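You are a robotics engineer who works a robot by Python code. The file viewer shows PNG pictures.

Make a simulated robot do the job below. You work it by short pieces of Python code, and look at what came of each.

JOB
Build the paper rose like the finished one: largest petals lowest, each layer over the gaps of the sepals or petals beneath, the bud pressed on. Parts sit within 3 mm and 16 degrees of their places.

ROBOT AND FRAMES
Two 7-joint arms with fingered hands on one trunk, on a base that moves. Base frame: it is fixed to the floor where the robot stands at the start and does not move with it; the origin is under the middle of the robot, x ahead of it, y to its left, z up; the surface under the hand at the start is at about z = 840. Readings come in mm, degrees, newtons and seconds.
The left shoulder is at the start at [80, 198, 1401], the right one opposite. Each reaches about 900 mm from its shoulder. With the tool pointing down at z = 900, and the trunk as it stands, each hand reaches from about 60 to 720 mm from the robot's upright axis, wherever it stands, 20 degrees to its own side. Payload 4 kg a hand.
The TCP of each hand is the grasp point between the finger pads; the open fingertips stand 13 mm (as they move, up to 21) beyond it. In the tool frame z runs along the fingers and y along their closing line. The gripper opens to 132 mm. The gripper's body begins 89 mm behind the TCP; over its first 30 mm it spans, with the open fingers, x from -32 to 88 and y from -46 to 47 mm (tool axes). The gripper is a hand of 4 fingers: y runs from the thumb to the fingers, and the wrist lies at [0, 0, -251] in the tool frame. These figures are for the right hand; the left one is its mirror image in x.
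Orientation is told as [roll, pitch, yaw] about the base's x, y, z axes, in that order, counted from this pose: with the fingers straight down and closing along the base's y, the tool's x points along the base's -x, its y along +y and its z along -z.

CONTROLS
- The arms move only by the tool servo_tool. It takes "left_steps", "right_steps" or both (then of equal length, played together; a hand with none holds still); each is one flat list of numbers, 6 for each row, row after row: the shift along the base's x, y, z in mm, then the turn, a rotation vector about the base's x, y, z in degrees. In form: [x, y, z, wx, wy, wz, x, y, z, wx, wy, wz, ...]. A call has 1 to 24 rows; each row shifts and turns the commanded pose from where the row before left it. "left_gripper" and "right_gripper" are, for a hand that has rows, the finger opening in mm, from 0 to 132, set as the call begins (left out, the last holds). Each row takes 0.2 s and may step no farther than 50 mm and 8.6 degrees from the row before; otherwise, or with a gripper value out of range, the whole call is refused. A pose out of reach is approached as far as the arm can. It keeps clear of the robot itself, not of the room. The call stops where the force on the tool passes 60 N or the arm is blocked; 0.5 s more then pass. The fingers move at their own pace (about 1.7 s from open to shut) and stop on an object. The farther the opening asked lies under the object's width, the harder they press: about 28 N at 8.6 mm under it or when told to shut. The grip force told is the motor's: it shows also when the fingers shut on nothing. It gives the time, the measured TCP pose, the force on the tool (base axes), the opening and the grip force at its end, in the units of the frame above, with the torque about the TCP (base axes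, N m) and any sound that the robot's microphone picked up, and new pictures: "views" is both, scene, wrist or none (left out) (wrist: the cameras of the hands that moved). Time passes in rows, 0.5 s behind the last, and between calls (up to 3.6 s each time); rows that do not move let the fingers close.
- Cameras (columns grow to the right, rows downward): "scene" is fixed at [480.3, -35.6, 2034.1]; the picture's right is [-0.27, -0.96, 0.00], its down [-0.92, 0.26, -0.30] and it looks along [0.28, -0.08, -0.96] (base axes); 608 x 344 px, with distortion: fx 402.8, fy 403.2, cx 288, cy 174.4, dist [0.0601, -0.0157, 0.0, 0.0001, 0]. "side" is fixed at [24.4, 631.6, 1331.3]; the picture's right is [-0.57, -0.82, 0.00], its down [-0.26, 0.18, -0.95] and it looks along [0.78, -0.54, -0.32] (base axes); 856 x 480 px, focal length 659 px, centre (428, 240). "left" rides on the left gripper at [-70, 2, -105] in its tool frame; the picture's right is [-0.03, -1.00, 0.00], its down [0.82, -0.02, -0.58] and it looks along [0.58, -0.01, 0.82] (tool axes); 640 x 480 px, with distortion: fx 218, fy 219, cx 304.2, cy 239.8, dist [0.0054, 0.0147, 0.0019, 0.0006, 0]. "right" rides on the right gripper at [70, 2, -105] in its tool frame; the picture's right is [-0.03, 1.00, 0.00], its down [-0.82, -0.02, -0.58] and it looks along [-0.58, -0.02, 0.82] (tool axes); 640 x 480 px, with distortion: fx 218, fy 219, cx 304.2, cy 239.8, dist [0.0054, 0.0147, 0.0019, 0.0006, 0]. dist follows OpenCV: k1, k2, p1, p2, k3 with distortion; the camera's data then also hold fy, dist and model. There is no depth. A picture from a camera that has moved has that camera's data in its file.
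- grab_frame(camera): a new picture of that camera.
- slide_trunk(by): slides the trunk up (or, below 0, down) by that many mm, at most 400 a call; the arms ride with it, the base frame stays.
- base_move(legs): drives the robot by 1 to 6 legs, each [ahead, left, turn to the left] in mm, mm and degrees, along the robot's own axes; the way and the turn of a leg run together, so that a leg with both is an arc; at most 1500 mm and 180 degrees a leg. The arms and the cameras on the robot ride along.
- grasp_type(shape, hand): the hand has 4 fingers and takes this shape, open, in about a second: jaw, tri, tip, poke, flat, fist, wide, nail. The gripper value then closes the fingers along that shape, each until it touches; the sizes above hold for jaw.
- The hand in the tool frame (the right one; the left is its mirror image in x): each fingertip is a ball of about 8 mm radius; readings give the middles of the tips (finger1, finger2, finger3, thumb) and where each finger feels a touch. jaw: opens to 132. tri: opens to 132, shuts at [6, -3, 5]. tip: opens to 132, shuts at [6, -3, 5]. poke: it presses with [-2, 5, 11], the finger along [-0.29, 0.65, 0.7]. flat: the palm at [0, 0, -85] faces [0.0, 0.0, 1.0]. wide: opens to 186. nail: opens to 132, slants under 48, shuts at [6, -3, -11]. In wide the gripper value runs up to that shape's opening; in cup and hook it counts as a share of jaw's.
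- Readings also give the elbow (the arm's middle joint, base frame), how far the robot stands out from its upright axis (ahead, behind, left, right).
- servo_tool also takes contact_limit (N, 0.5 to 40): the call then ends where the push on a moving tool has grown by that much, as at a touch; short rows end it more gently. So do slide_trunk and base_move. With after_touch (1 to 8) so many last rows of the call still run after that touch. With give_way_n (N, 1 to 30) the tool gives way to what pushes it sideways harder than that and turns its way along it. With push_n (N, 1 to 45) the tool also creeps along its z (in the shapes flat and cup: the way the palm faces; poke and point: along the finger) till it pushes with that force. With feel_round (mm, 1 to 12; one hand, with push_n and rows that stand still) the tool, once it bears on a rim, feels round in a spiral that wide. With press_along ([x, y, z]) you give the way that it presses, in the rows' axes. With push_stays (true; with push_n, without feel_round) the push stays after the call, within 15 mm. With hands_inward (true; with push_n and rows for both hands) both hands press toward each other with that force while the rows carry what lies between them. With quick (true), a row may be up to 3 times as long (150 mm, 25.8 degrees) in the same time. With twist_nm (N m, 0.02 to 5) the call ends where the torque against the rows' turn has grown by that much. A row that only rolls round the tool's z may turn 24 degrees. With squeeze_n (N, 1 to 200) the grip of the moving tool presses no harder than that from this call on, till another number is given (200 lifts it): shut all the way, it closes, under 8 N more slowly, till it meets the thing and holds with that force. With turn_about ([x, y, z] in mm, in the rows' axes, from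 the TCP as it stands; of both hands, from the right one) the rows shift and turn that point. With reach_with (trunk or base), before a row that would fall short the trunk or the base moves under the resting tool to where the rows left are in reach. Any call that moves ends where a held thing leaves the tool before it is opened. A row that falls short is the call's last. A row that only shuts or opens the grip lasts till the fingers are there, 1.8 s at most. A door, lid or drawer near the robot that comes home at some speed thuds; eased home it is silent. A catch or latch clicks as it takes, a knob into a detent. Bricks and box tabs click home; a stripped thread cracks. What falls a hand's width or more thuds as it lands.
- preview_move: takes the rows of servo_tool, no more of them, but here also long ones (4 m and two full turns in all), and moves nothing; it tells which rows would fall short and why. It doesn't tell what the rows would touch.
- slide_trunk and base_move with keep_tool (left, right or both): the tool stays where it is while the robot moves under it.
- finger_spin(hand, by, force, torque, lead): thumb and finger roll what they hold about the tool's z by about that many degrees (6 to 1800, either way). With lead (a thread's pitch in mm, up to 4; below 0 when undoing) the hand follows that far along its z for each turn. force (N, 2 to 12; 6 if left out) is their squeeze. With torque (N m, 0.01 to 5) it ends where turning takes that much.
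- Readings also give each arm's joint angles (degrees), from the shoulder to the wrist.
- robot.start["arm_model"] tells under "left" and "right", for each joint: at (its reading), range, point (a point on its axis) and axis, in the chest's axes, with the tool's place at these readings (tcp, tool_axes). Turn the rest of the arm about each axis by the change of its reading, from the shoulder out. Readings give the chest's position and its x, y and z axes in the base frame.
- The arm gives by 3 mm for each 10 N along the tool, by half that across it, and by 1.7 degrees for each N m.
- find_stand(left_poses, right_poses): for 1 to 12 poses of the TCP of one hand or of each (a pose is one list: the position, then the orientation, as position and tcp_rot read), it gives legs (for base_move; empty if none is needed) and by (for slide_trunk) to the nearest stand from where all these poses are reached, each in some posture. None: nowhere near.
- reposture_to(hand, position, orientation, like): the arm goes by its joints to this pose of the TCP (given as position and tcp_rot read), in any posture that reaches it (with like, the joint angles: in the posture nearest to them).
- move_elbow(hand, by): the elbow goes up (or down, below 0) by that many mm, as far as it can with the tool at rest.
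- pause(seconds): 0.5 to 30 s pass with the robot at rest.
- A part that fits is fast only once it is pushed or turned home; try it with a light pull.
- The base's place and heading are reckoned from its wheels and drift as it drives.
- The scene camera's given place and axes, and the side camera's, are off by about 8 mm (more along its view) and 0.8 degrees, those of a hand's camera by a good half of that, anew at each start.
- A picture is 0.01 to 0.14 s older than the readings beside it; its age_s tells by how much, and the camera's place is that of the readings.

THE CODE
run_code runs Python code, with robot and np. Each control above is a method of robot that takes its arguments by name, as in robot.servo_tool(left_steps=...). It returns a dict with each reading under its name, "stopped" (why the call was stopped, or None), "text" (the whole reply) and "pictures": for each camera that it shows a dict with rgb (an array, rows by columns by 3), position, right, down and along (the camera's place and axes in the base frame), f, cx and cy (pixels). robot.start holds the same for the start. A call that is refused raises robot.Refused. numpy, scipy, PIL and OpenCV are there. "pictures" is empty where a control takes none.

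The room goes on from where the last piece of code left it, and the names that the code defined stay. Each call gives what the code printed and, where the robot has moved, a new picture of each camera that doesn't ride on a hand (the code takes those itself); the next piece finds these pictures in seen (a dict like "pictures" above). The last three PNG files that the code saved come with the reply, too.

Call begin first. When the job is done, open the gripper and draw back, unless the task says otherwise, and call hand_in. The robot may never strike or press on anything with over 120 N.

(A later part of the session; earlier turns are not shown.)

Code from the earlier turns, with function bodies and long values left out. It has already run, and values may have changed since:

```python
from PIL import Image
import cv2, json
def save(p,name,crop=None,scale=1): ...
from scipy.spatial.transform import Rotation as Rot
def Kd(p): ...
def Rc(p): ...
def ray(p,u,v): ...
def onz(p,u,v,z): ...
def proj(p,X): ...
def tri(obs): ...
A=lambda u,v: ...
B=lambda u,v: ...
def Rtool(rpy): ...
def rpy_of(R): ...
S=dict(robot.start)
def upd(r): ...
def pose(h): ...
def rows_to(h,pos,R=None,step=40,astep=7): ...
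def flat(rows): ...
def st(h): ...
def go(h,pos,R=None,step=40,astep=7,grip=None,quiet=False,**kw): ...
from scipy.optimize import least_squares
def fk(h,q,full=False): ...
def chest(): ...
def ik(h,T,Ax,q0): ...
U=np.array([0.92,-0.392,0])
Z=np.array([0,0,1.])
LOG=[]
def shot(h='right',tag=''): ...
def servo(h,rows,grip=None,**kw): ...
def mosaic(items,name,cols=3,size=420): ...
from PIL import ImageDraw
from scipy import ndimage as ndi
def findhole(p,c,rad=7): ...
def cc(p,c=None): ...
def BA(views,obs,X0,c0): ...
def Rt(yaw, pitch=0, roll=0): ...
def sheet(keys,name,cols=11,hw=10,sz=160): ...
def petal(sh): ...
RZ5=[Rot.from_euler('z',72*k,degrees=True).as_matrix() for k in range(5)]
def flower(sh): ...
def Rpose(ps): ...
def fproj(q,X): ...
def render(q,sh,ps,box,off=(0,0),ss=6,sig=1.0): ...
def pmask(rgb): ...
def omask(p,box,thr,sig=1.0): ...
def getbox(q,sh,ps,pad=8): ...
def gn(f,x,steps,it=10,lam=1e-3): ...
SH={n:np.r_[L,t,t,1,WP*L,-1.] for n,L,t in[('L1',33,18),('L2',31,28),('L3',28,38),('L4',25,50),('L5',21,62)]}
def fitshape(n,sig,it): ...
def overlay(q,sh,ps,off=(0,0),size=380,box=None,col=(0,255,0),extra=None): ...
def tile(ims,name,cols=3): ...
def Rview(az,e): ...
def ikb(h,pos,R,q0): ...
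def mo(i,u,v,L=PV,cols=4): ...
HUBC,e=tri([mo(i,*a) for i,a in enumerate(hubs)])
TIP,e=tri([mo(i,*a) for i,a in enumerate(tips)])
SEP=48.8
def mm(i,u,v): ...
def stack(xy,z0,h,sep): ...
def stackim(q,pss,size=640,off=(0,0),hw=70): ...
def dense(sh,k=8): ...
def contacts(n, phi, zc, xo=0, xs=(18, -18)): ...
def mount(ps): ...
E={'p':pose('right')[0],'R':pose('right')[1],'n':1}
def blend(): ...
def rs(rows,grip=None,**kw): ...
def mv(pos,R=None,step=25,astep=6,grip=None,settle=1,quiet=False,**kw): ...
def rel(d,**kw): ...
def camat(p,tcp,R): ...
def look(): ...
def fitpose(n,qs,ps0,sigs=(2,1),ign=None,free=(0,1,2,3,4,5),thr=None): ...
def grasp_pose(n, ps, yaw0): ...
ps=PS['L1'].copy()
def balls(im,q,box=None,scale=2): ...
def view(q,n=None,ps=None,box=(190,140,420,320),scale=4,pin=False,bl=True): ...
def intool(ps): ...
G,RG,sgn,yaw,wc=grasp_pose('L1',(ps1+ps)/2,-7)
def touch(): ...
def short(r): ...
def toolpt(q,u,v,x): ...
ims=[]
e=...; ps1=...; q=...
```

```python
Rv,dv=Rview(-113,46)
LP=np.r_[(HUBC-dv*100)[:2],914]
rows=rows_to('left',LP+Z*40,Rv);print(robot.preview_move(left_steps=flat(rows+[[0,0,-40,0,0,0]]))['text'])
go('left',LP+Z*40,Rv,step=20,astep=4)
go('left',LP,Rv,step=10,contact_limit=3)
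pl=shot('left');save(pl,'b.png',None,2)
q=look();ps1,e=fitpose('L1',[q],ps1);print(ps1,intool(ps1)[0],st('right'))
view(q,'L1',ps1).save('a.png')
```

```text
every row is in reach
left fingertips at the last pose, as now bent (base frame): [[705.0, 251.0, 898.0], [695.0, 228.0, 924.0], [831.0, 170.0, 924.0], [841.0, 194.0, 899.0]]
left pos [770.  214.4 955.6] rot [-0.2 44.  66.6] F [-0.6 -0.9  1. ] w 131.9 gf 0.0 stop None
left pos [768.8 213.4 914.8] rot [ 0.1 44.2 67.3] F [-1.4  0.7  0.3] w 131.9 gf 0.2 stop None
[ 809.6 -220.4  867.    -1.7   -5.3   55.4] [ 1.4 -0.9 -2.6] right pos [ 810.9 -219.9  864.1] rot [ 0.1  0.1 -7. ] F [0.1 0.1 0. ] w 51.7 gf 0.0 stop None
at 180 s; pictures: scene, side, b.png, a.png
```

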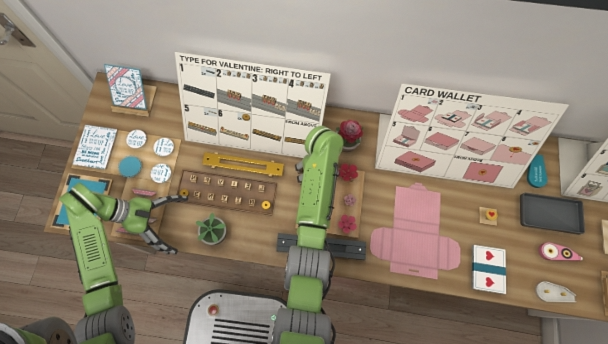

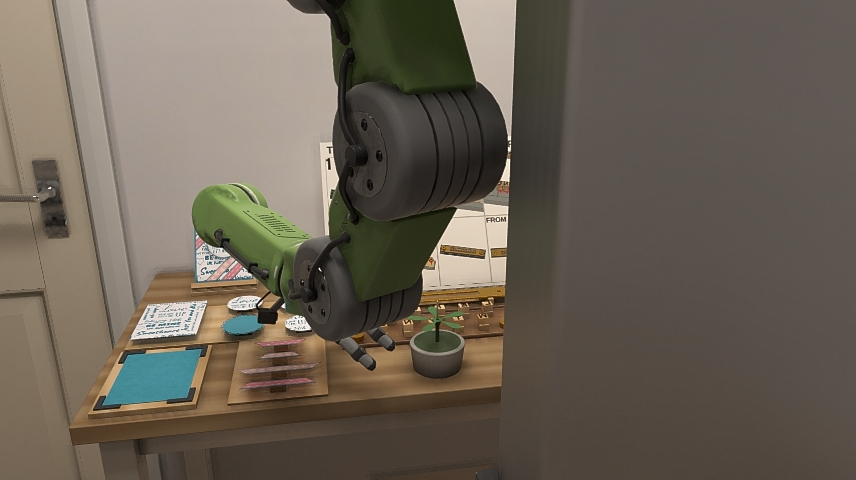

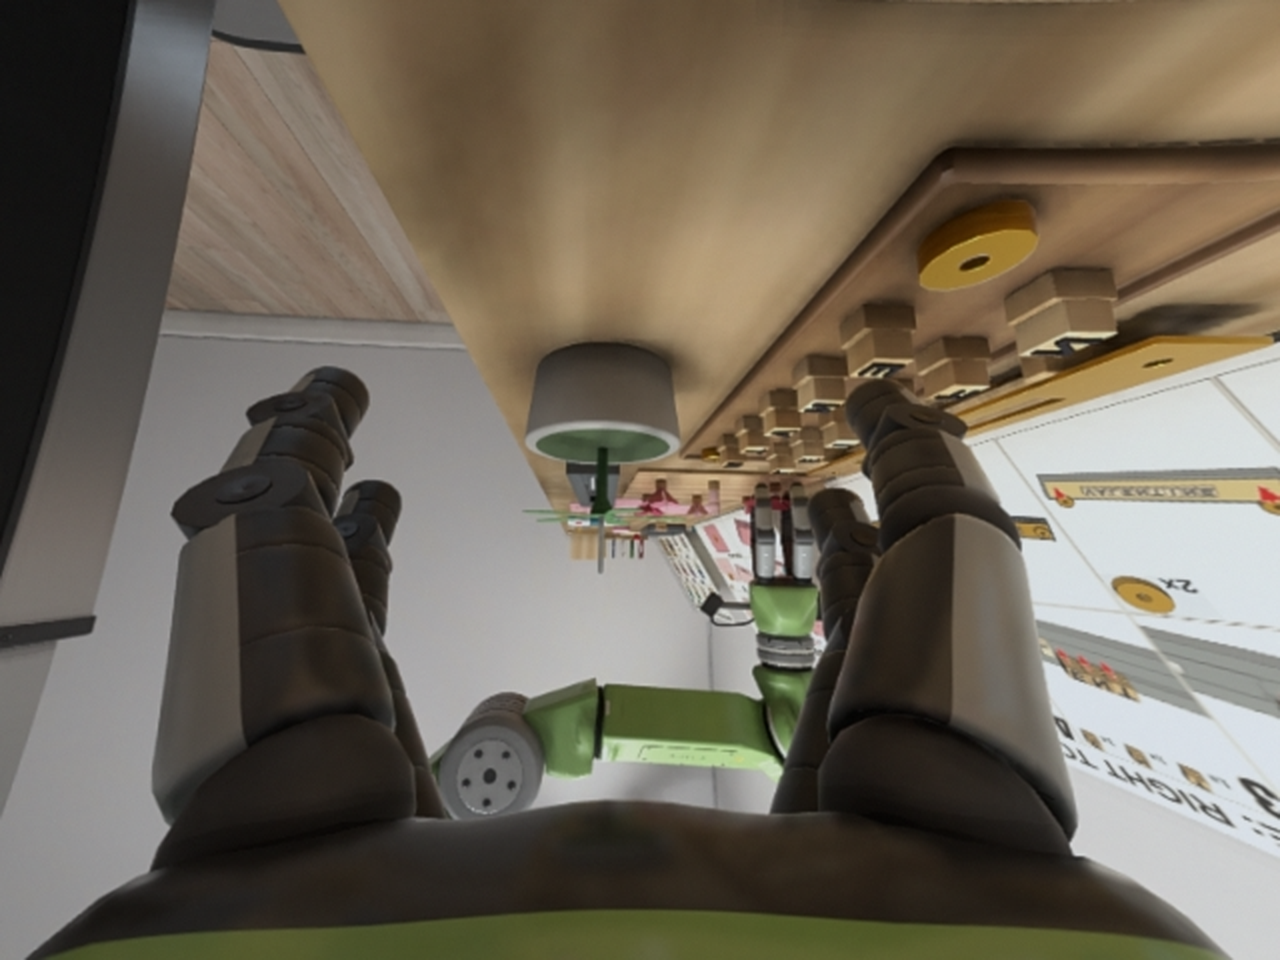

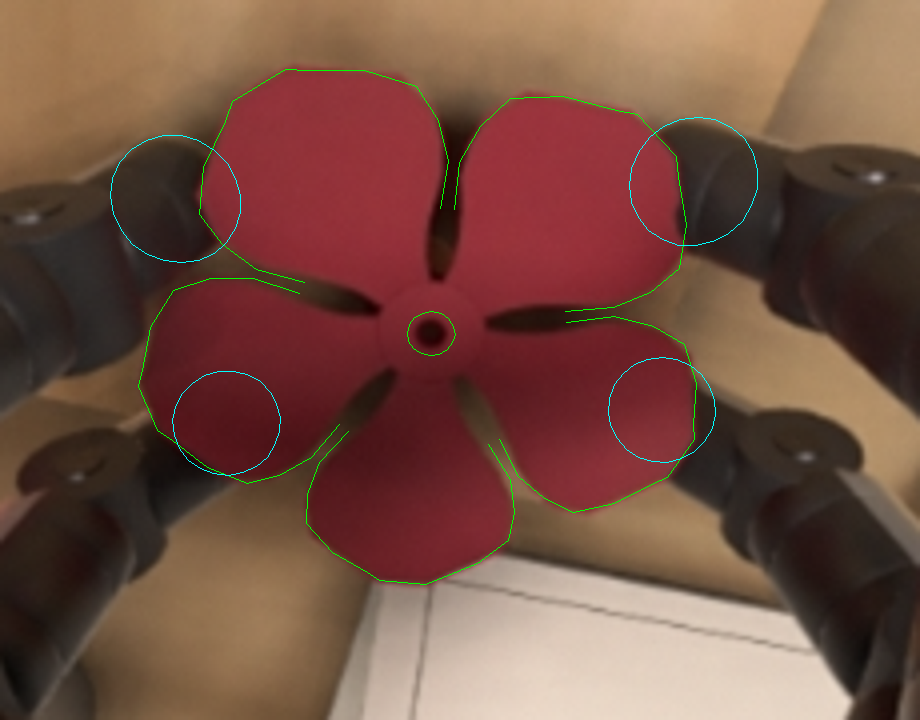

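```python
for k in range(4):
    upd(robot.pause(seconds=2));q=look();ps1,e=fitpose('L1',[q],ps1);print(S['t'],ps1,intool(ps1)[0],S['right_grip_width'])
    if abs(ps1[3:5]).max()>9: break
view(q,'L1',ps1).save('a.png')
```

```text
182.1 [ 809.6 -220.6  867.    -1.9   -5.5   55.5] [ 1.4 -1.  -2.6] 51.7
184.1 [ 809.6 -220.6  867.1   -1.9   -5.3   55.5] [ 1.4 -1.  -2.7] 51.7
186.1 [ 809.6 -220.6  867.    -1.9   -5.5   55.6] [ 1.4 -1.  -2.6] 51.7
188.1 [ 809.5 -220.5  867.2   -1.9   -5.3   55.6] [ 1.5 -1.  -2.8] 51.7
at 188 s; pictures: scene, side, a.png
```

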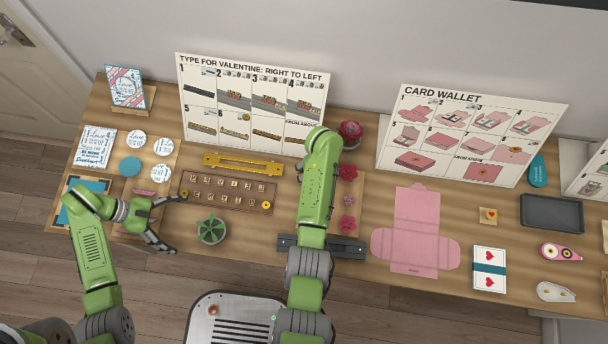

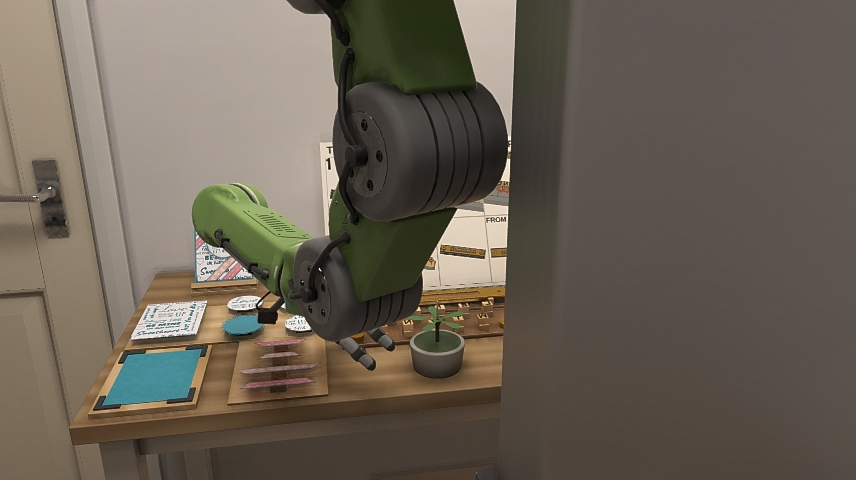

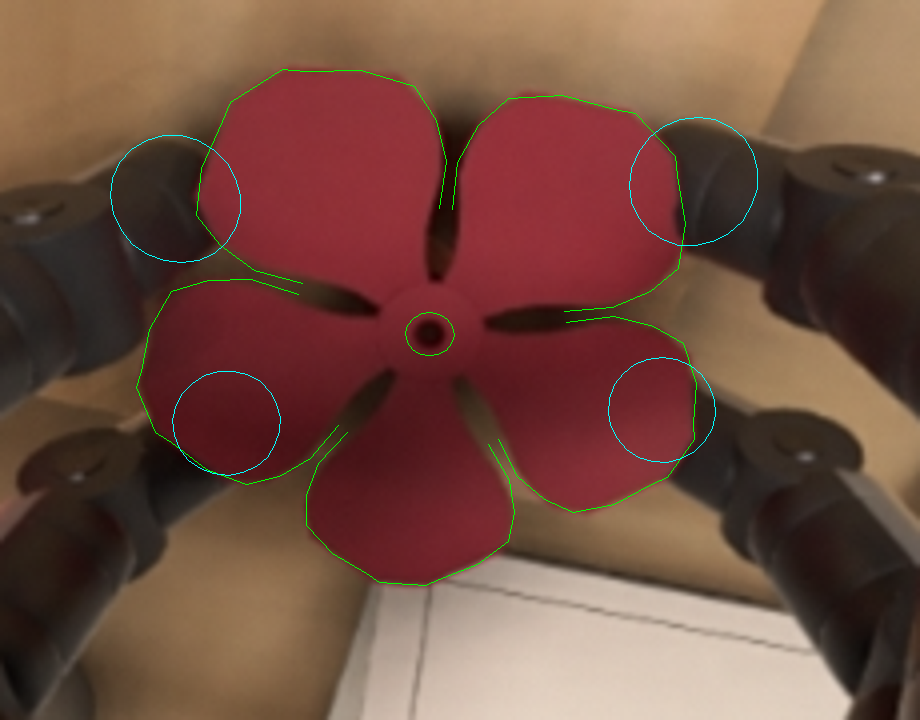

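```python
def sm(pos,R=None,vmax=18,amax=3,grip=None,quiet=False,nmin=2,**kw):
    R=E['R'] if R is None else R
    d=np.array(pos,float)-E['p'];w=Rot.from_matrix(R@E['R'].T).as_rotvec(degrees=True)
    n=int(min(23,max(nmin,np.ceil(1.57*np.linalg.norm(d)/vmax),np.ceil(1.57*np.linalg.norm(w)/amax))))
    s=np.diff((1-np.cos(np.linspace(0,np.pi,n+1)))/2)
    r=rs([list(d*a)+list(w*a) for a in s]+[[0]*6],grip,**kw)
    if not quiet or r['stopped']: print('est',E['p'],rpy_of(E['R']),'|',st('right'))
    return r
HELD={}
def sethold(ps): HELD['t'],HELD['R']=intool(ps)
def predict():
    R=E['R']@HELD['R'];zc=R[:,2];ax=np.cross(Z,zc);s=np.linalg.norm(ax);rv=ax/max(s,1e-9)*np.degrees(np.arctan2(s,zc[2]))
    Rz=Rot.from_rotvec(rv,degrees=True).as_matrix().T@R
    return np.r_[E['p']+E['R']@HELD['t'],rv[:2],np.degrees(np.arctan2(Rz[1,0],Rz[0,0]))]
def track(n,**kw):
    q=look();ps_,e=fitpose(n,[q],predict(),**kw);t0=HELD['t'].copy();R0_=HELD['R'].copy();sethold(ps_)
    print(n,'pose',ps_,'in tool',HELD['t'],'moved',HELD['t']-t0,round(np.degrees(Rot.from_matrix(HELD['R']@R0_.T).magnitude()),1),'err',round(float(e)));return q,ps_
def aim(pos,yaw,level=1.):
    cur=predict();Rl=Rpose(np.r_[pos,cur[3:5]*(1-level),yaw]) if level==1 else None
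    if Rl is None:
        Rz=Rot.from_euler('z',yaw-cur[5],degrees=True).as_matrix();t=(Rz@np.r_[cur[3:5],0])[:2]*(1-level);Rl=Rpose(np.r_[pos,t,yaw])
    R=Rl@HELD['R'].T;return np.array(pos)-R@HELD['t'],R
sethold(ps1)
sm(E['p']+[0,0,25],vmax=6);q,ps1=track('L1')
sm(*aim(ps1[:3]+[-25,10,75],ps1[5]),vmax=12);q,ps1=track('L1')
view(q,'L1',ps1).save('a.png')
```

```text
est [ 811.1 -219.1  889.7] [ 0.1  0.  -7. ] | right pos [ 811.1 -218.6  890. ] rot [ 0.1  0.  -7. ] F [ 0.3  0.  -0.4] w 51.7 gf 0.1 stop None
L1 pose [ 809.6 -220.1  888.6    3.3   -4.2   54.8] in tool [ 1.4 -1.1  1.1] moved [-0.1 -0.1  3.9] 5.4 err 335
est [ 786.4 -209.2  964.7] [-3.8  3.8 -7.2] | right pos [ 786.9 -209.4  964.9] rot [-3.8  3.8 -7.2] F [ 0.8 -0.6 -0.2] w 51.7 gf 0.0 stop None
L1 pose [ 784.5 -210.1  962.9    0.6    1.1   54.3] in tool [ 1.6 -1.   1.9] moved [0.3 0.2 0.8] 1.3 err 534
at 193 s; pictures: scene, side, a.png
```

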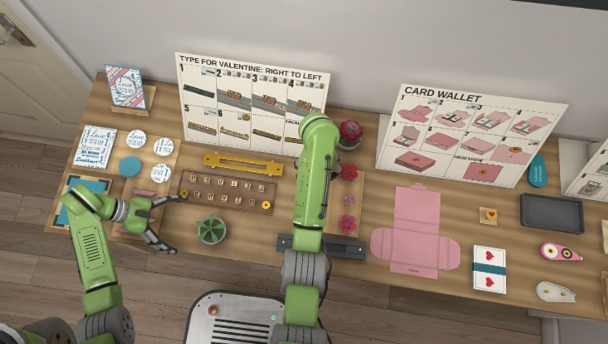

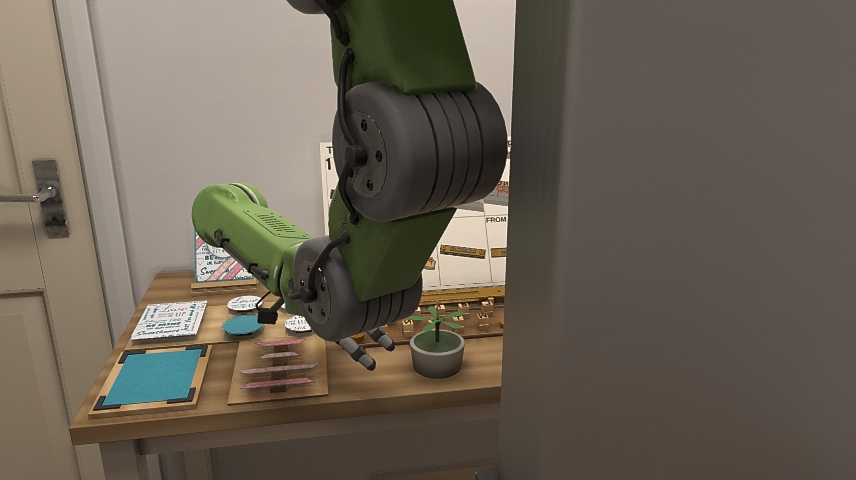

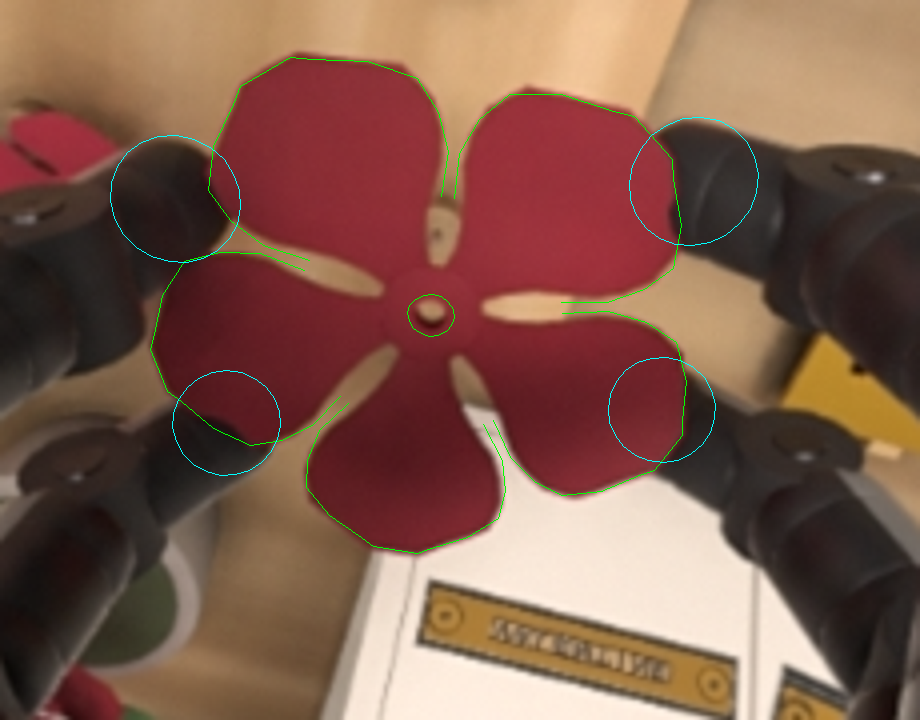

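```python
def outline(sh,k=3):
    g=petal(sh);o=np.r_[g[1:,0],g[-1,2:3],g[:0:-1,-1]]
    a=o[:-1];b=o[1:];Ln=np.linalg.norm(b-a,axis=1);pts=[];tan=[]
    for p_,q_,l in zip(a,b,Ln):
        m=max(1,int(round(l/1.3))) if k else 2
        for t in (np.arange(m)+.5)/m: pts.append(p_+(q_-p_)*t);tan.append((q_-p_)/max(l,1e-6))
    pts=np.array(pts);tan=np.array(tan)
    return np.concatenate([pts@R.T for R in RZ5]),np.concatenate([tan@R.T for R in RZ5])
def findedges(q,sh,ps,rng=3.,k=3,off=(0,0),mask=None):
    O,T=outline(sh,k);R=Rpose(ps);u=fproj(q,O@R.T+ps[:3])+off;t=fproj(q,(O+.2*T)@R.T+ps[:3])+off-u
    t/=np.linalg.norm(t,axis=1)[:,None]+1e-9;nn=np.c_[t[:,1],-t[:,0]]
    b=getbox(q,sh,ps,10);m=render(q,sh,ps,b,off,4,.4)
    sm_=lambda d:ndi.map_coordinates(m,((u+nn*d-b[:2]).T)[::-1],order=1,mode='nearest')
    a,c_=sm_(1.6),sm_(-1.6);flip=a>c_;nn[flip]*=-1;ok=np.abs(a-c_)>.7
    s=np.arange(-rng-1,rng+1.01,.25);im=q['rgb'].astype(np.float32)
    xy=u[:,None]+nn[:,None]*s[None,:,None]
    pr=np.stack([ndi.map_coordinates(im[...,ch],[xy[...,1],xy[...,0]],order=3,mode='nearest') for ch in range(3)],-1)
    pr=ndi.gaussian_filter1d(pr,1.5,axis=1);g=np.linalg.norm(np.gradient(pr,axis=1),axis=-1)*4
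    gw=g*np.exp(-s**2/(2*(rng*1.2)**2));i=np.clip(gw[:,4:-4].argmax(1)+4,4,len(s)-5);ar=np.arange(len(u))
    wi=np.stack([np.maximum(g[ar,i+j]-.6*g[ar,i],0) for j in range(-4,5)],1);d=s[i]+(wi*np.arange(-4,5)*.25).sum(1)/(wi.sum(1)+1e-9)
    ins=pr[ar,i-4];ok&=(g[ar,i]>10)&(np.abs(d)<rng-.2)&(ins[:,0]>ins[:,1]*1.15)&(u[:,1]>3)&(u[:,0]>3)
    if mask is not None: ok&=mask(u)
    return u+nn*d[:,None],nn,ok
def efit(n,qs,ps0,free=(0,1,2,3,4,5),rngs=(4,2.5,1.5),mask=None):
    ps=np.array(ps0,float);free=list(free);O,_=outline(SH[n])
    for rng in rngs:
        Ed=[findedges(q,SH[n],ps,rng,mask=mask) for q in qs]
        def f(x):
            p_=ps.copy();p_[free]=x;X=O@Rpose(p_).T+p_[:3]
            return np.concatenate([((fproj(q,X[ok])-e[ok])*nn[ok]).sum(1) for q,(e,nn,ok) in zip(qs,Ed)])
        s=least_squares(f,ps[free],loss='cauchy',f_scale=.5,x_scale=1.,diff_step=None);ps[free]=s.x
    return ps,float(np.median(np.abs(s.fun))),len(s.fun)
print(efit('L1',[q],ps1))
rs([[0]*6]*4,grip=47,squeeze_n=3);q,ps1=track('L1');print(efit('L1',[q],ps1))
upd(robot.pause(seconds=2));q,ps1=track('L1');print(efit('L1',[q],ps1))
view(q,'L1',efit('L1',[q],ps1)[0]).save('a.png')
```

```text
(array([ 784.5, -210.1,  962.8,    0.5,   -0.3,   54.3]), 0.3038631358667826, 228)
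L1 pose [ 783.9 -205.4  966.6    8.5    0.2   56.8] in tool [ 3.1  3.3 -2. ] moved [ 1.5  4.3 -3.9] 8.3 err 578
(array([ 783.9, -205.5,  966.4,    8.1,   -1.1,   56.7]), 0.3356954677630276, 229)
L1 pose [ 783.  -206.3  965.4    6.6    1.4   58.1] in tool [ 3.8  2.4 -0.7] moved [ 0.6 -0.9  1.3] 2.6 err 550
(array([ 783. , -206.3,  965.3,    6.5,    0.2,   58.1]), 0.3219489108623693, 227)
at 196 s; pictures: scene, side, a.png
```

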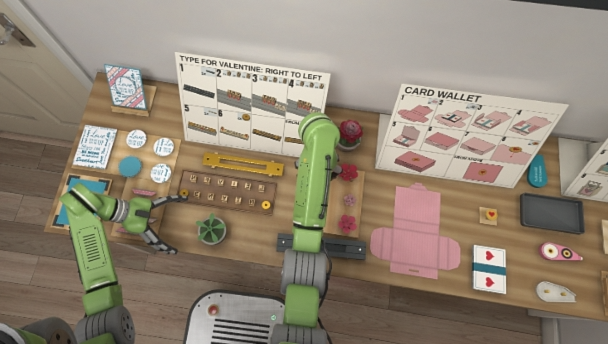

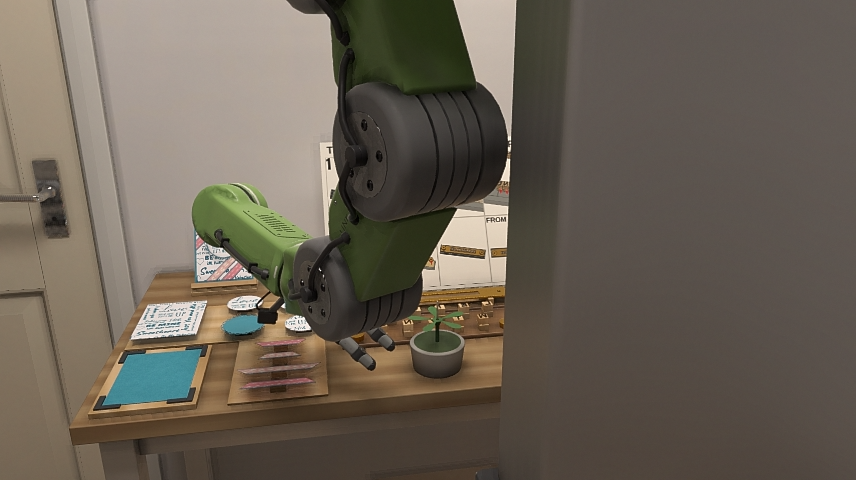

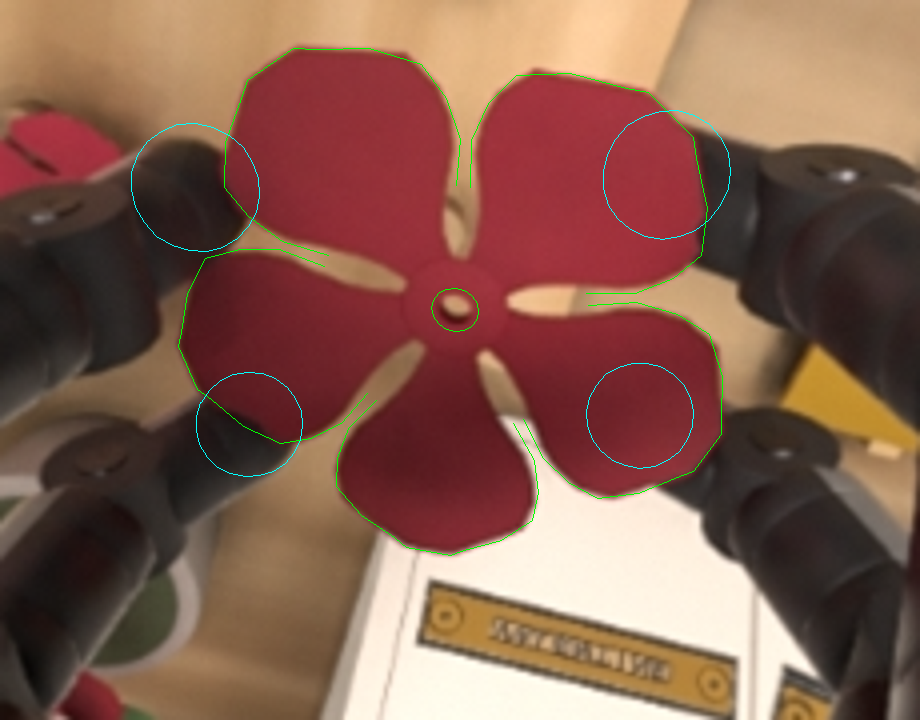

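```python
def track(n,**kw):
    q=look();ps_,e=fitpose(n,[q],predict(),sigs=(2,));ps_,e,cnt=efit(n,[q],ps_,**kw);t0=HELD['t'].copy();R0_=HELD['R'].copy();sethold(ps_)
    print(S['t'],n,'pose',ps_,'in tool',HELD['t'],'moved',HELD['t']-t0,round(np.degrees(Rot.from_matrix(HELD['R']@R0_.T).magnitude()),1),'err',round(float(e),2),cnt);return q,ps_
q,ps1=track('L1')
upd(robot.pause(seconds=1));q,ps1=track('L1');print(st('right'),S['right_fingertips'],touch())
view(q,'L1',ps1).save('a.png')
```

```text
195.8 L1 pose [ 783.  -206.3  965.3    6.5    0.2   58.1] in tool [ 3.8  2.4 -0.6] moved [ 0.  -0.   0.1] 1.2 err 0.33 226
196.8 L1 pose [ 783.  -206.3  965.3    6.5    0.2   58.1] in tool [ 3.7  2.4 -0.6] moved [-0.  0.  0.] 0.0 err 0.34 229
right pos [ 786.8 -209.4  965. ] rot [-3.8  3.8 -7.2] F [-0.1  0.6 -0.9] w 46.5 gf 0.7 stop None [[18.8, 30.2, 5.6], [-18.5, 29.7, 4.4], [-18.0, -30.0, 5.0], [19.6, -30.4, 5.7]] []
at 197 s; pictures: scene, side, a.png
```

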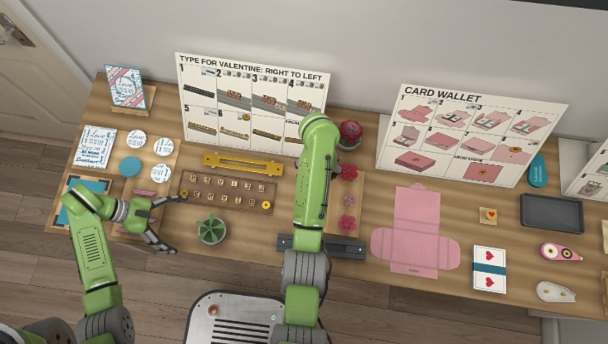

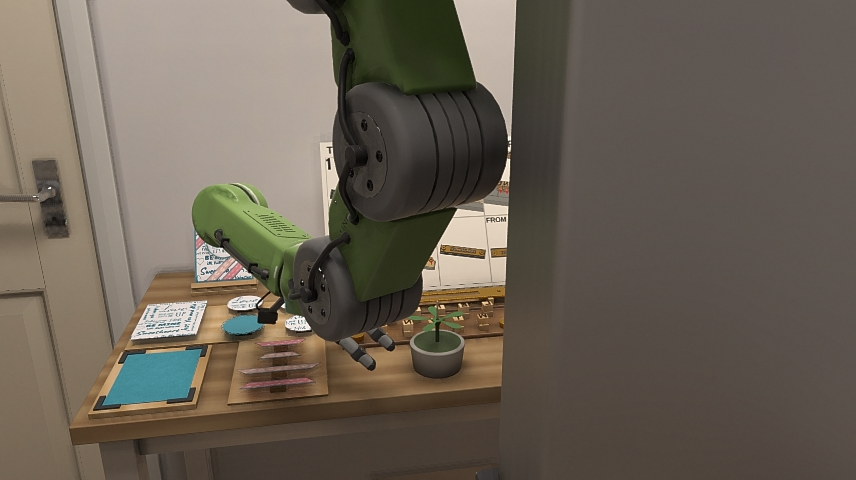

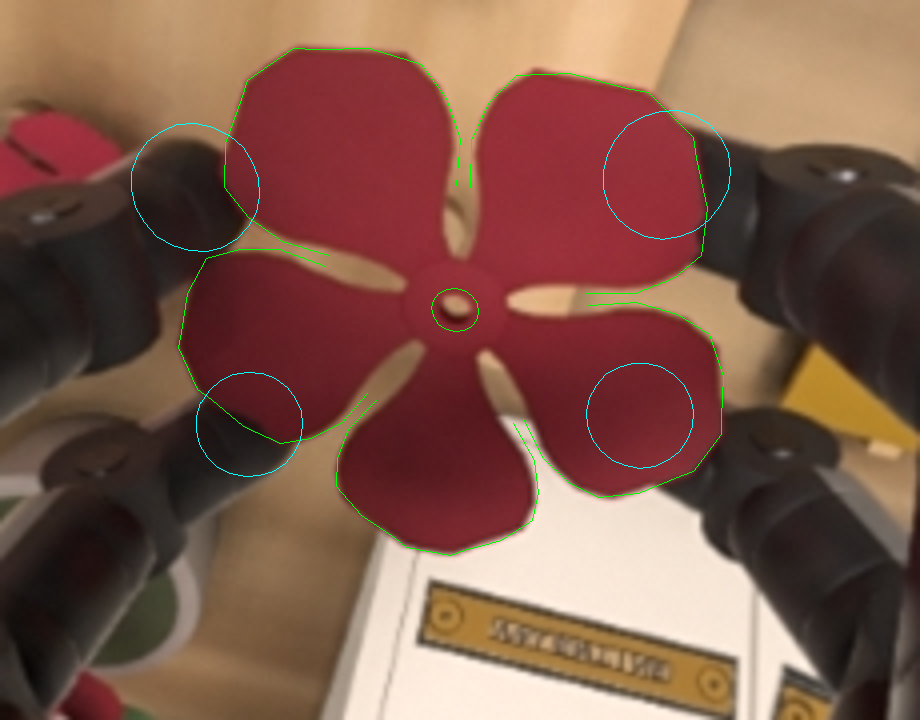

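```python
sm(*aim([752,-50,972],71,level=.4),vmax=18);q,ps1=track('L1')
if np.linalg.norm(HELD['t']-[3.7,2.4,-.6])<4:
    sm(*aim(np.r_[TIP[:2],0]+U*30+Z*975,SEP+36,level=.5),vmax=18);q,ps1=track('L1')
def lview(p,scale=6,hw=(55,45)):
    c_=(301,275);return Image.fromarray(p['rgb']).crop((c_[0]-hw[0],c_[1]-hw[1],c_[0]+hw[0],c_[1]+hw[1])).resize((hw[0]*2*scale,hw[1]*2*scale),Image.BICUBIC).rotate(180)
view(q,'L1',ps1,box=(190,90,420,320),pin=True).save('a.png');lview(shot('left'),8).save('b.png')
```

```text
est [756.2 -52.1 971.3] [-6.2  3.3  5.6] | right pos [756.9 -52.1 970.9] rot [-5.9  3.3  5.7] F [ 0.3  0.6 -0.1] w 46.5 gf 0.4 stop None
200.7 L1 pose [752.1 -50.  971.8   4.    1.1  71.1] in tool [ 3.9  2.4 -0.5] moved [0.1 0.  0.1] 0.2 err 0.31 236
est [762.3 108.9 974.6] [-8.3  3.  19.2] | right pos [762.5 109.8 974.5] rot [-8.2  3.1 19. ] F [ 0.7 -0.2  0.7] w 46.5 gf 0.5 stop None
204.0 L1 pose [757.8 110.  974.9   1.9   1.1  84.6] in tool [ 3.9  2.4 -0.4] moved [ 0.  -0.   0.1] 0.2 err 0.33 234
at 204 s; pictures: scene, side, a.png, b.png
```

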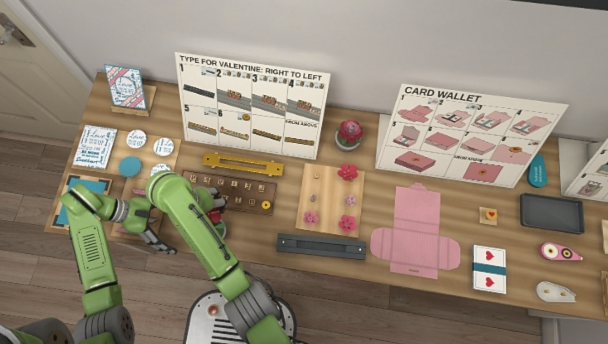

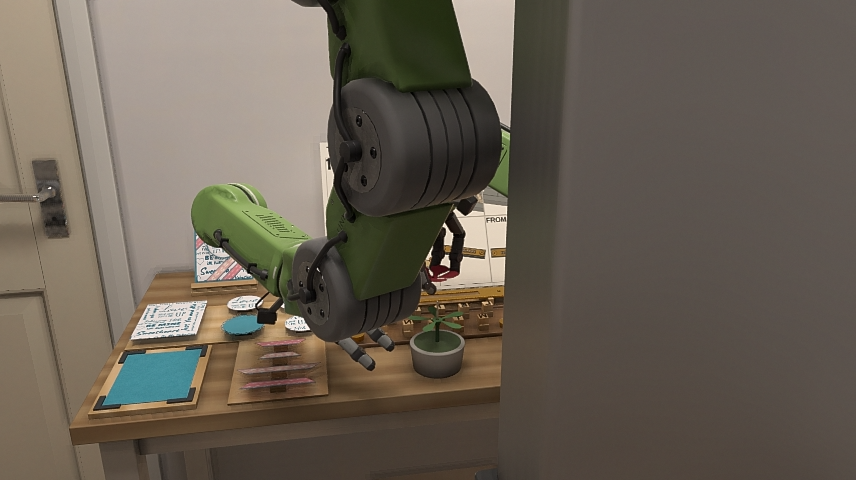

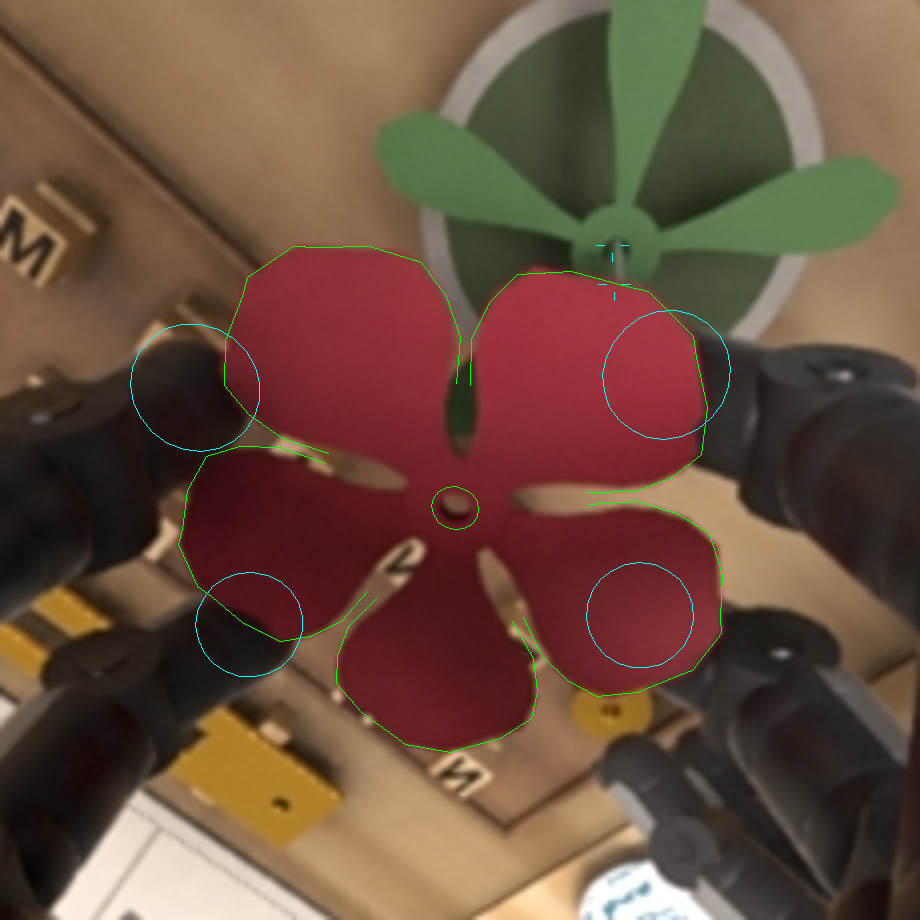

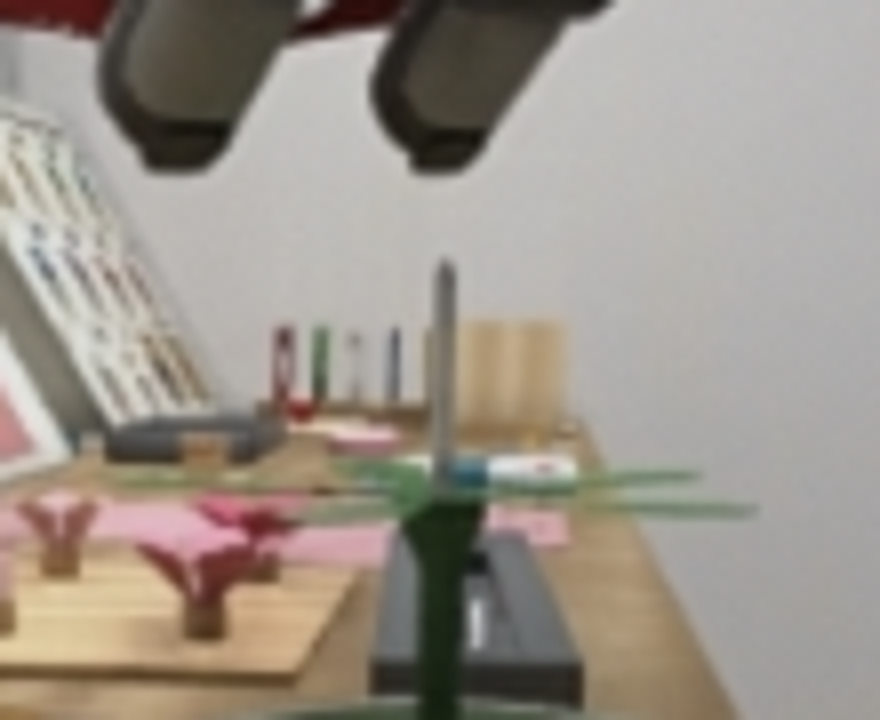

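```python
def shiftcam(q,X,uv):
    o,w=ray(q,*uv);d=(X-o)-w*((X-o)@w);q=dict(q);q['position']=o+d;return q,d
qq,d=shiftcam(q,HUBC,(617/4+190-.375,247/4+90-.375));print('right cam offset',d)
pl0=LOG[-1]
lt=(301+55-(445+.5)/8-.5,275+45-(260+.5)/8-.5);lb=(301+55-(444+.5)/8-.5,275+45-(491+.5)/8-.5)
QL,dl=shiftcam(cc(pl0),TIP,lt);print(dl,fproj(QL,HUBC),lb)
def lookL():
    p=shot('left');q=dict(QL);q['rgb']=p['rgb'];return q
def viewL(q,n=None,ps=None,scale=8,hw=(60,45)):
    c_=fproj(q,TIP).astype(int);return view(q,n,ps,(c_[0]-hw[0],c_[1]-hw[1]-5,c_[0]+hw[0],c_[1]+hw[1]-5),scale,True,False).rotate(180)
sm(*aim(np.r_[TIP[:2],975],SEP+36,level=.7),vmax=8);q,ps1=track('L1')
sm(*aim(np.r_[TIP[:2],958],SEP+36,level=.7),vmax=6);q,ps1=track('L1')
ql=lookL()
view(q,'L1',ps1,box=(190,110,420,320),pin=True).save('a.png');tile([viewL(ql),viewL(ql,'L1',ps1)],'b.png',2)
```

```text
right cam offset [ 0.  -0.9 -0.1]
[ 1.7 -0.7  0.9] [300.5 258.7] (299.9375, 258.0625)
est [734.8 120.4 974.9] [-9.8  2.7 19.3] | right pos [735.5 119.9 975.4] rot [-9.6  2.8 19.6] F [ 0.6 -1.2  0. ] w 46.5 gf 0.8 stop None
205.6 L1 pose [730.3 121.4 975.    0.7   0.2  84.9] in tool [ 3.9  2.5 -0.3] moved [-0.   0.   0.1] 0.2 err 0.33 248
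est [734.7 120.3 957.8] [-10.3   2.8  19.2] | right pos [735.  119.1 957.1] rot [-10.4   3.   19.4] F [0.7 0.3 0.5] w 46.5 gf 1.0 stop None
206.9 L1 pose [730.2 121.3 957.8   0.1   0.2  84.8] in tool [ 3.9  2.5 -0.2] moved [0.  0.  0.1] 0.2 err 0.37 236
at 207 s; pictures: scene, side, a.png, b.png
```

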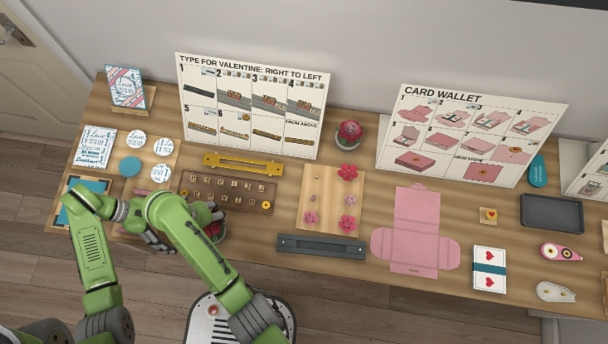

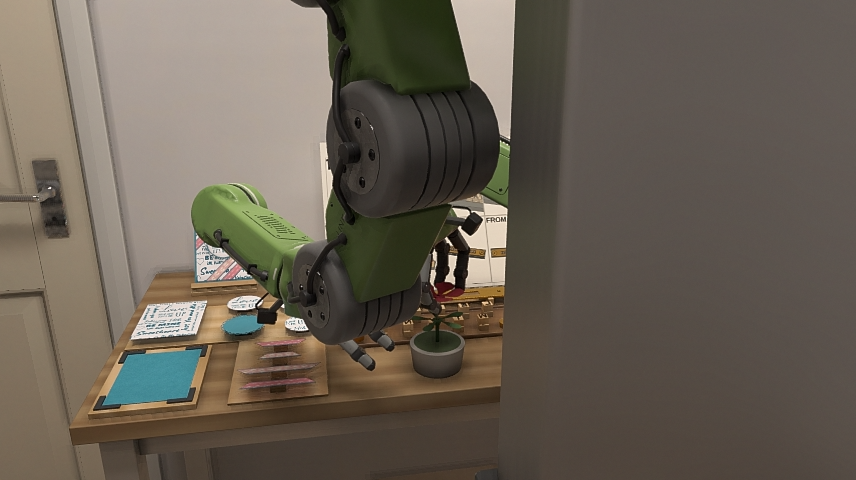

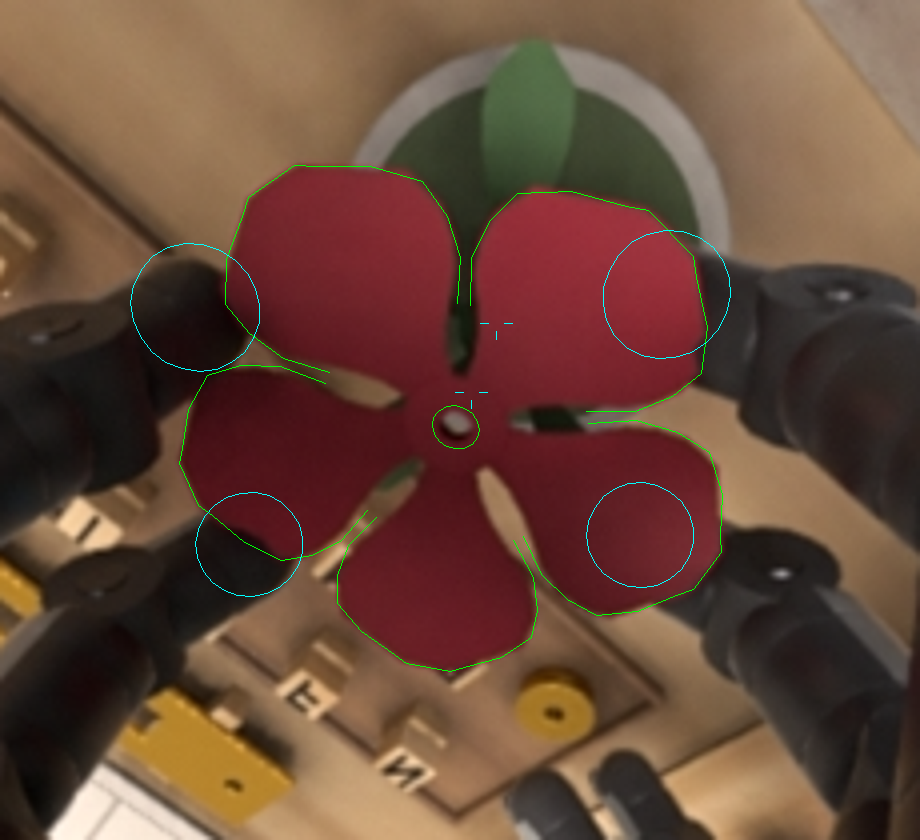

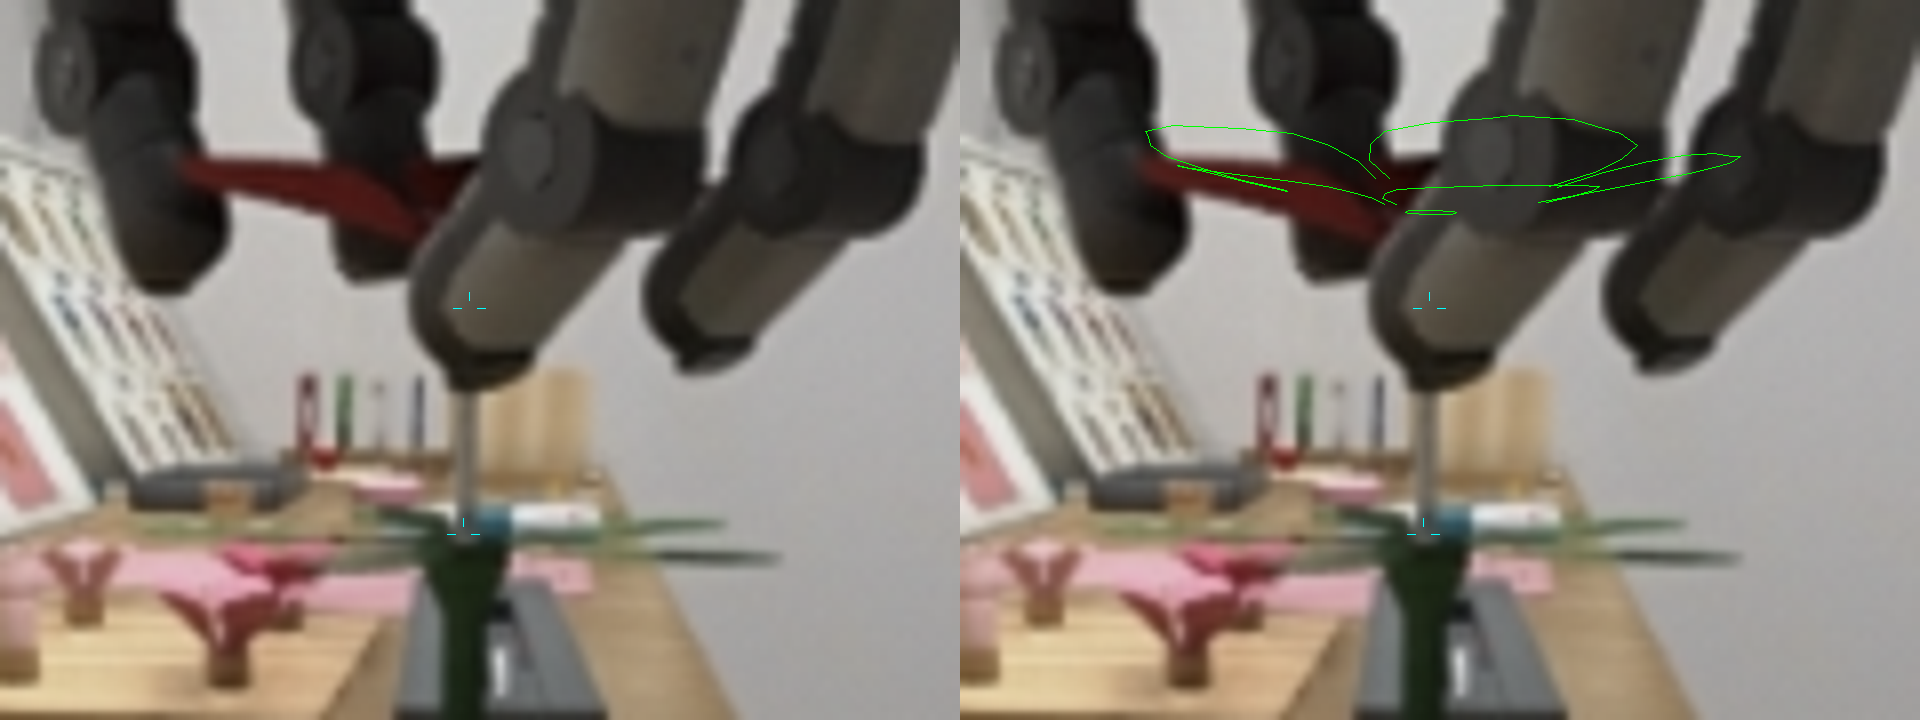

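```python
print([ (i,np.round(p['tcp'],1).tolist()) for i,p in enumerate(LOG) if p['h']=='right' and abs(p['tcp'][0]-811)<3])
qb=LOG[-2]
def rect(q,n,ps,k):
    g=petal(SH[n]);rho=np.linspace(0,42,420);y=np.linspace(-18,18,360);z=np.interp(rho,g[:,2,0],g[:,2,2])
    X=np.stack([rho[None]+0*y[:,None],y[:,None]+0*rho[None],z[None]+0*y[:,None]],-1)@RZ5[k].T@Rpose(ps).T+ps[:3]
    u=fproj(q,X).astype(np.float32);im=Image.fromarray(cv2.remap(q['rgb'],u[...,0],u[...,1],cv2.INTER_CUBIC));D=ImageDraw.Draw(im)
    for a in np.r_[g[:,0],g[:,-1]]: D.ellipse([a[0]*10-1,a[1]*10+179,a[0]*10+1,a[1]*10+181],fill=(0,255,0))
    return im
tile([rect(q,'L1',ps1,k) for k in range(5)],'a.png',3)
im=viewL(ql,'L1',ps1).rotate(180);c_=fproj(ql,TIP).astype(int);qf=dict(ql);qf['tcp']=E['p'];qf['R']=E['R'];balls(im,qf,np.array([c_[0]-60,c_[1]-50]),8);im.rotate(180).save('b.png')
```

```text
[(41, [811.7, -221.9, 932.0]), (42, [812.5, -222.5, 916.7]), (43, [811.9, -222.5, 901.1]), (44, [811.3, -222.0, 885.7]), (45, [810.9, -220.8, 872.1]), (46, [811.1, -220.6, 871.6]), (47, [811.8, -218.8, 872.2]), (48, [811.7, -218.7, 872.2]), (49, [811.8, -218.8, 872.2]), (50, [811.1, -219.7, 864.4]), (51, [811.1, -219.7, 864.4]), (52, [811.1, -219.6, 864.4]), (53, [811.1, -219.7, 864.4]), (55, [810.9, -219.9, 864.1]), (56, [811.0, -219.9, 864.4]), (57, [811.0, -219.8, 864.4]), (58, [811.0, -219.8, 864.3]), (59, [811.0, -219.8, 864.3]), (60, [811.1, -218.6, 890.0])]
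at 207 s; pictures: a.png, b.png
```

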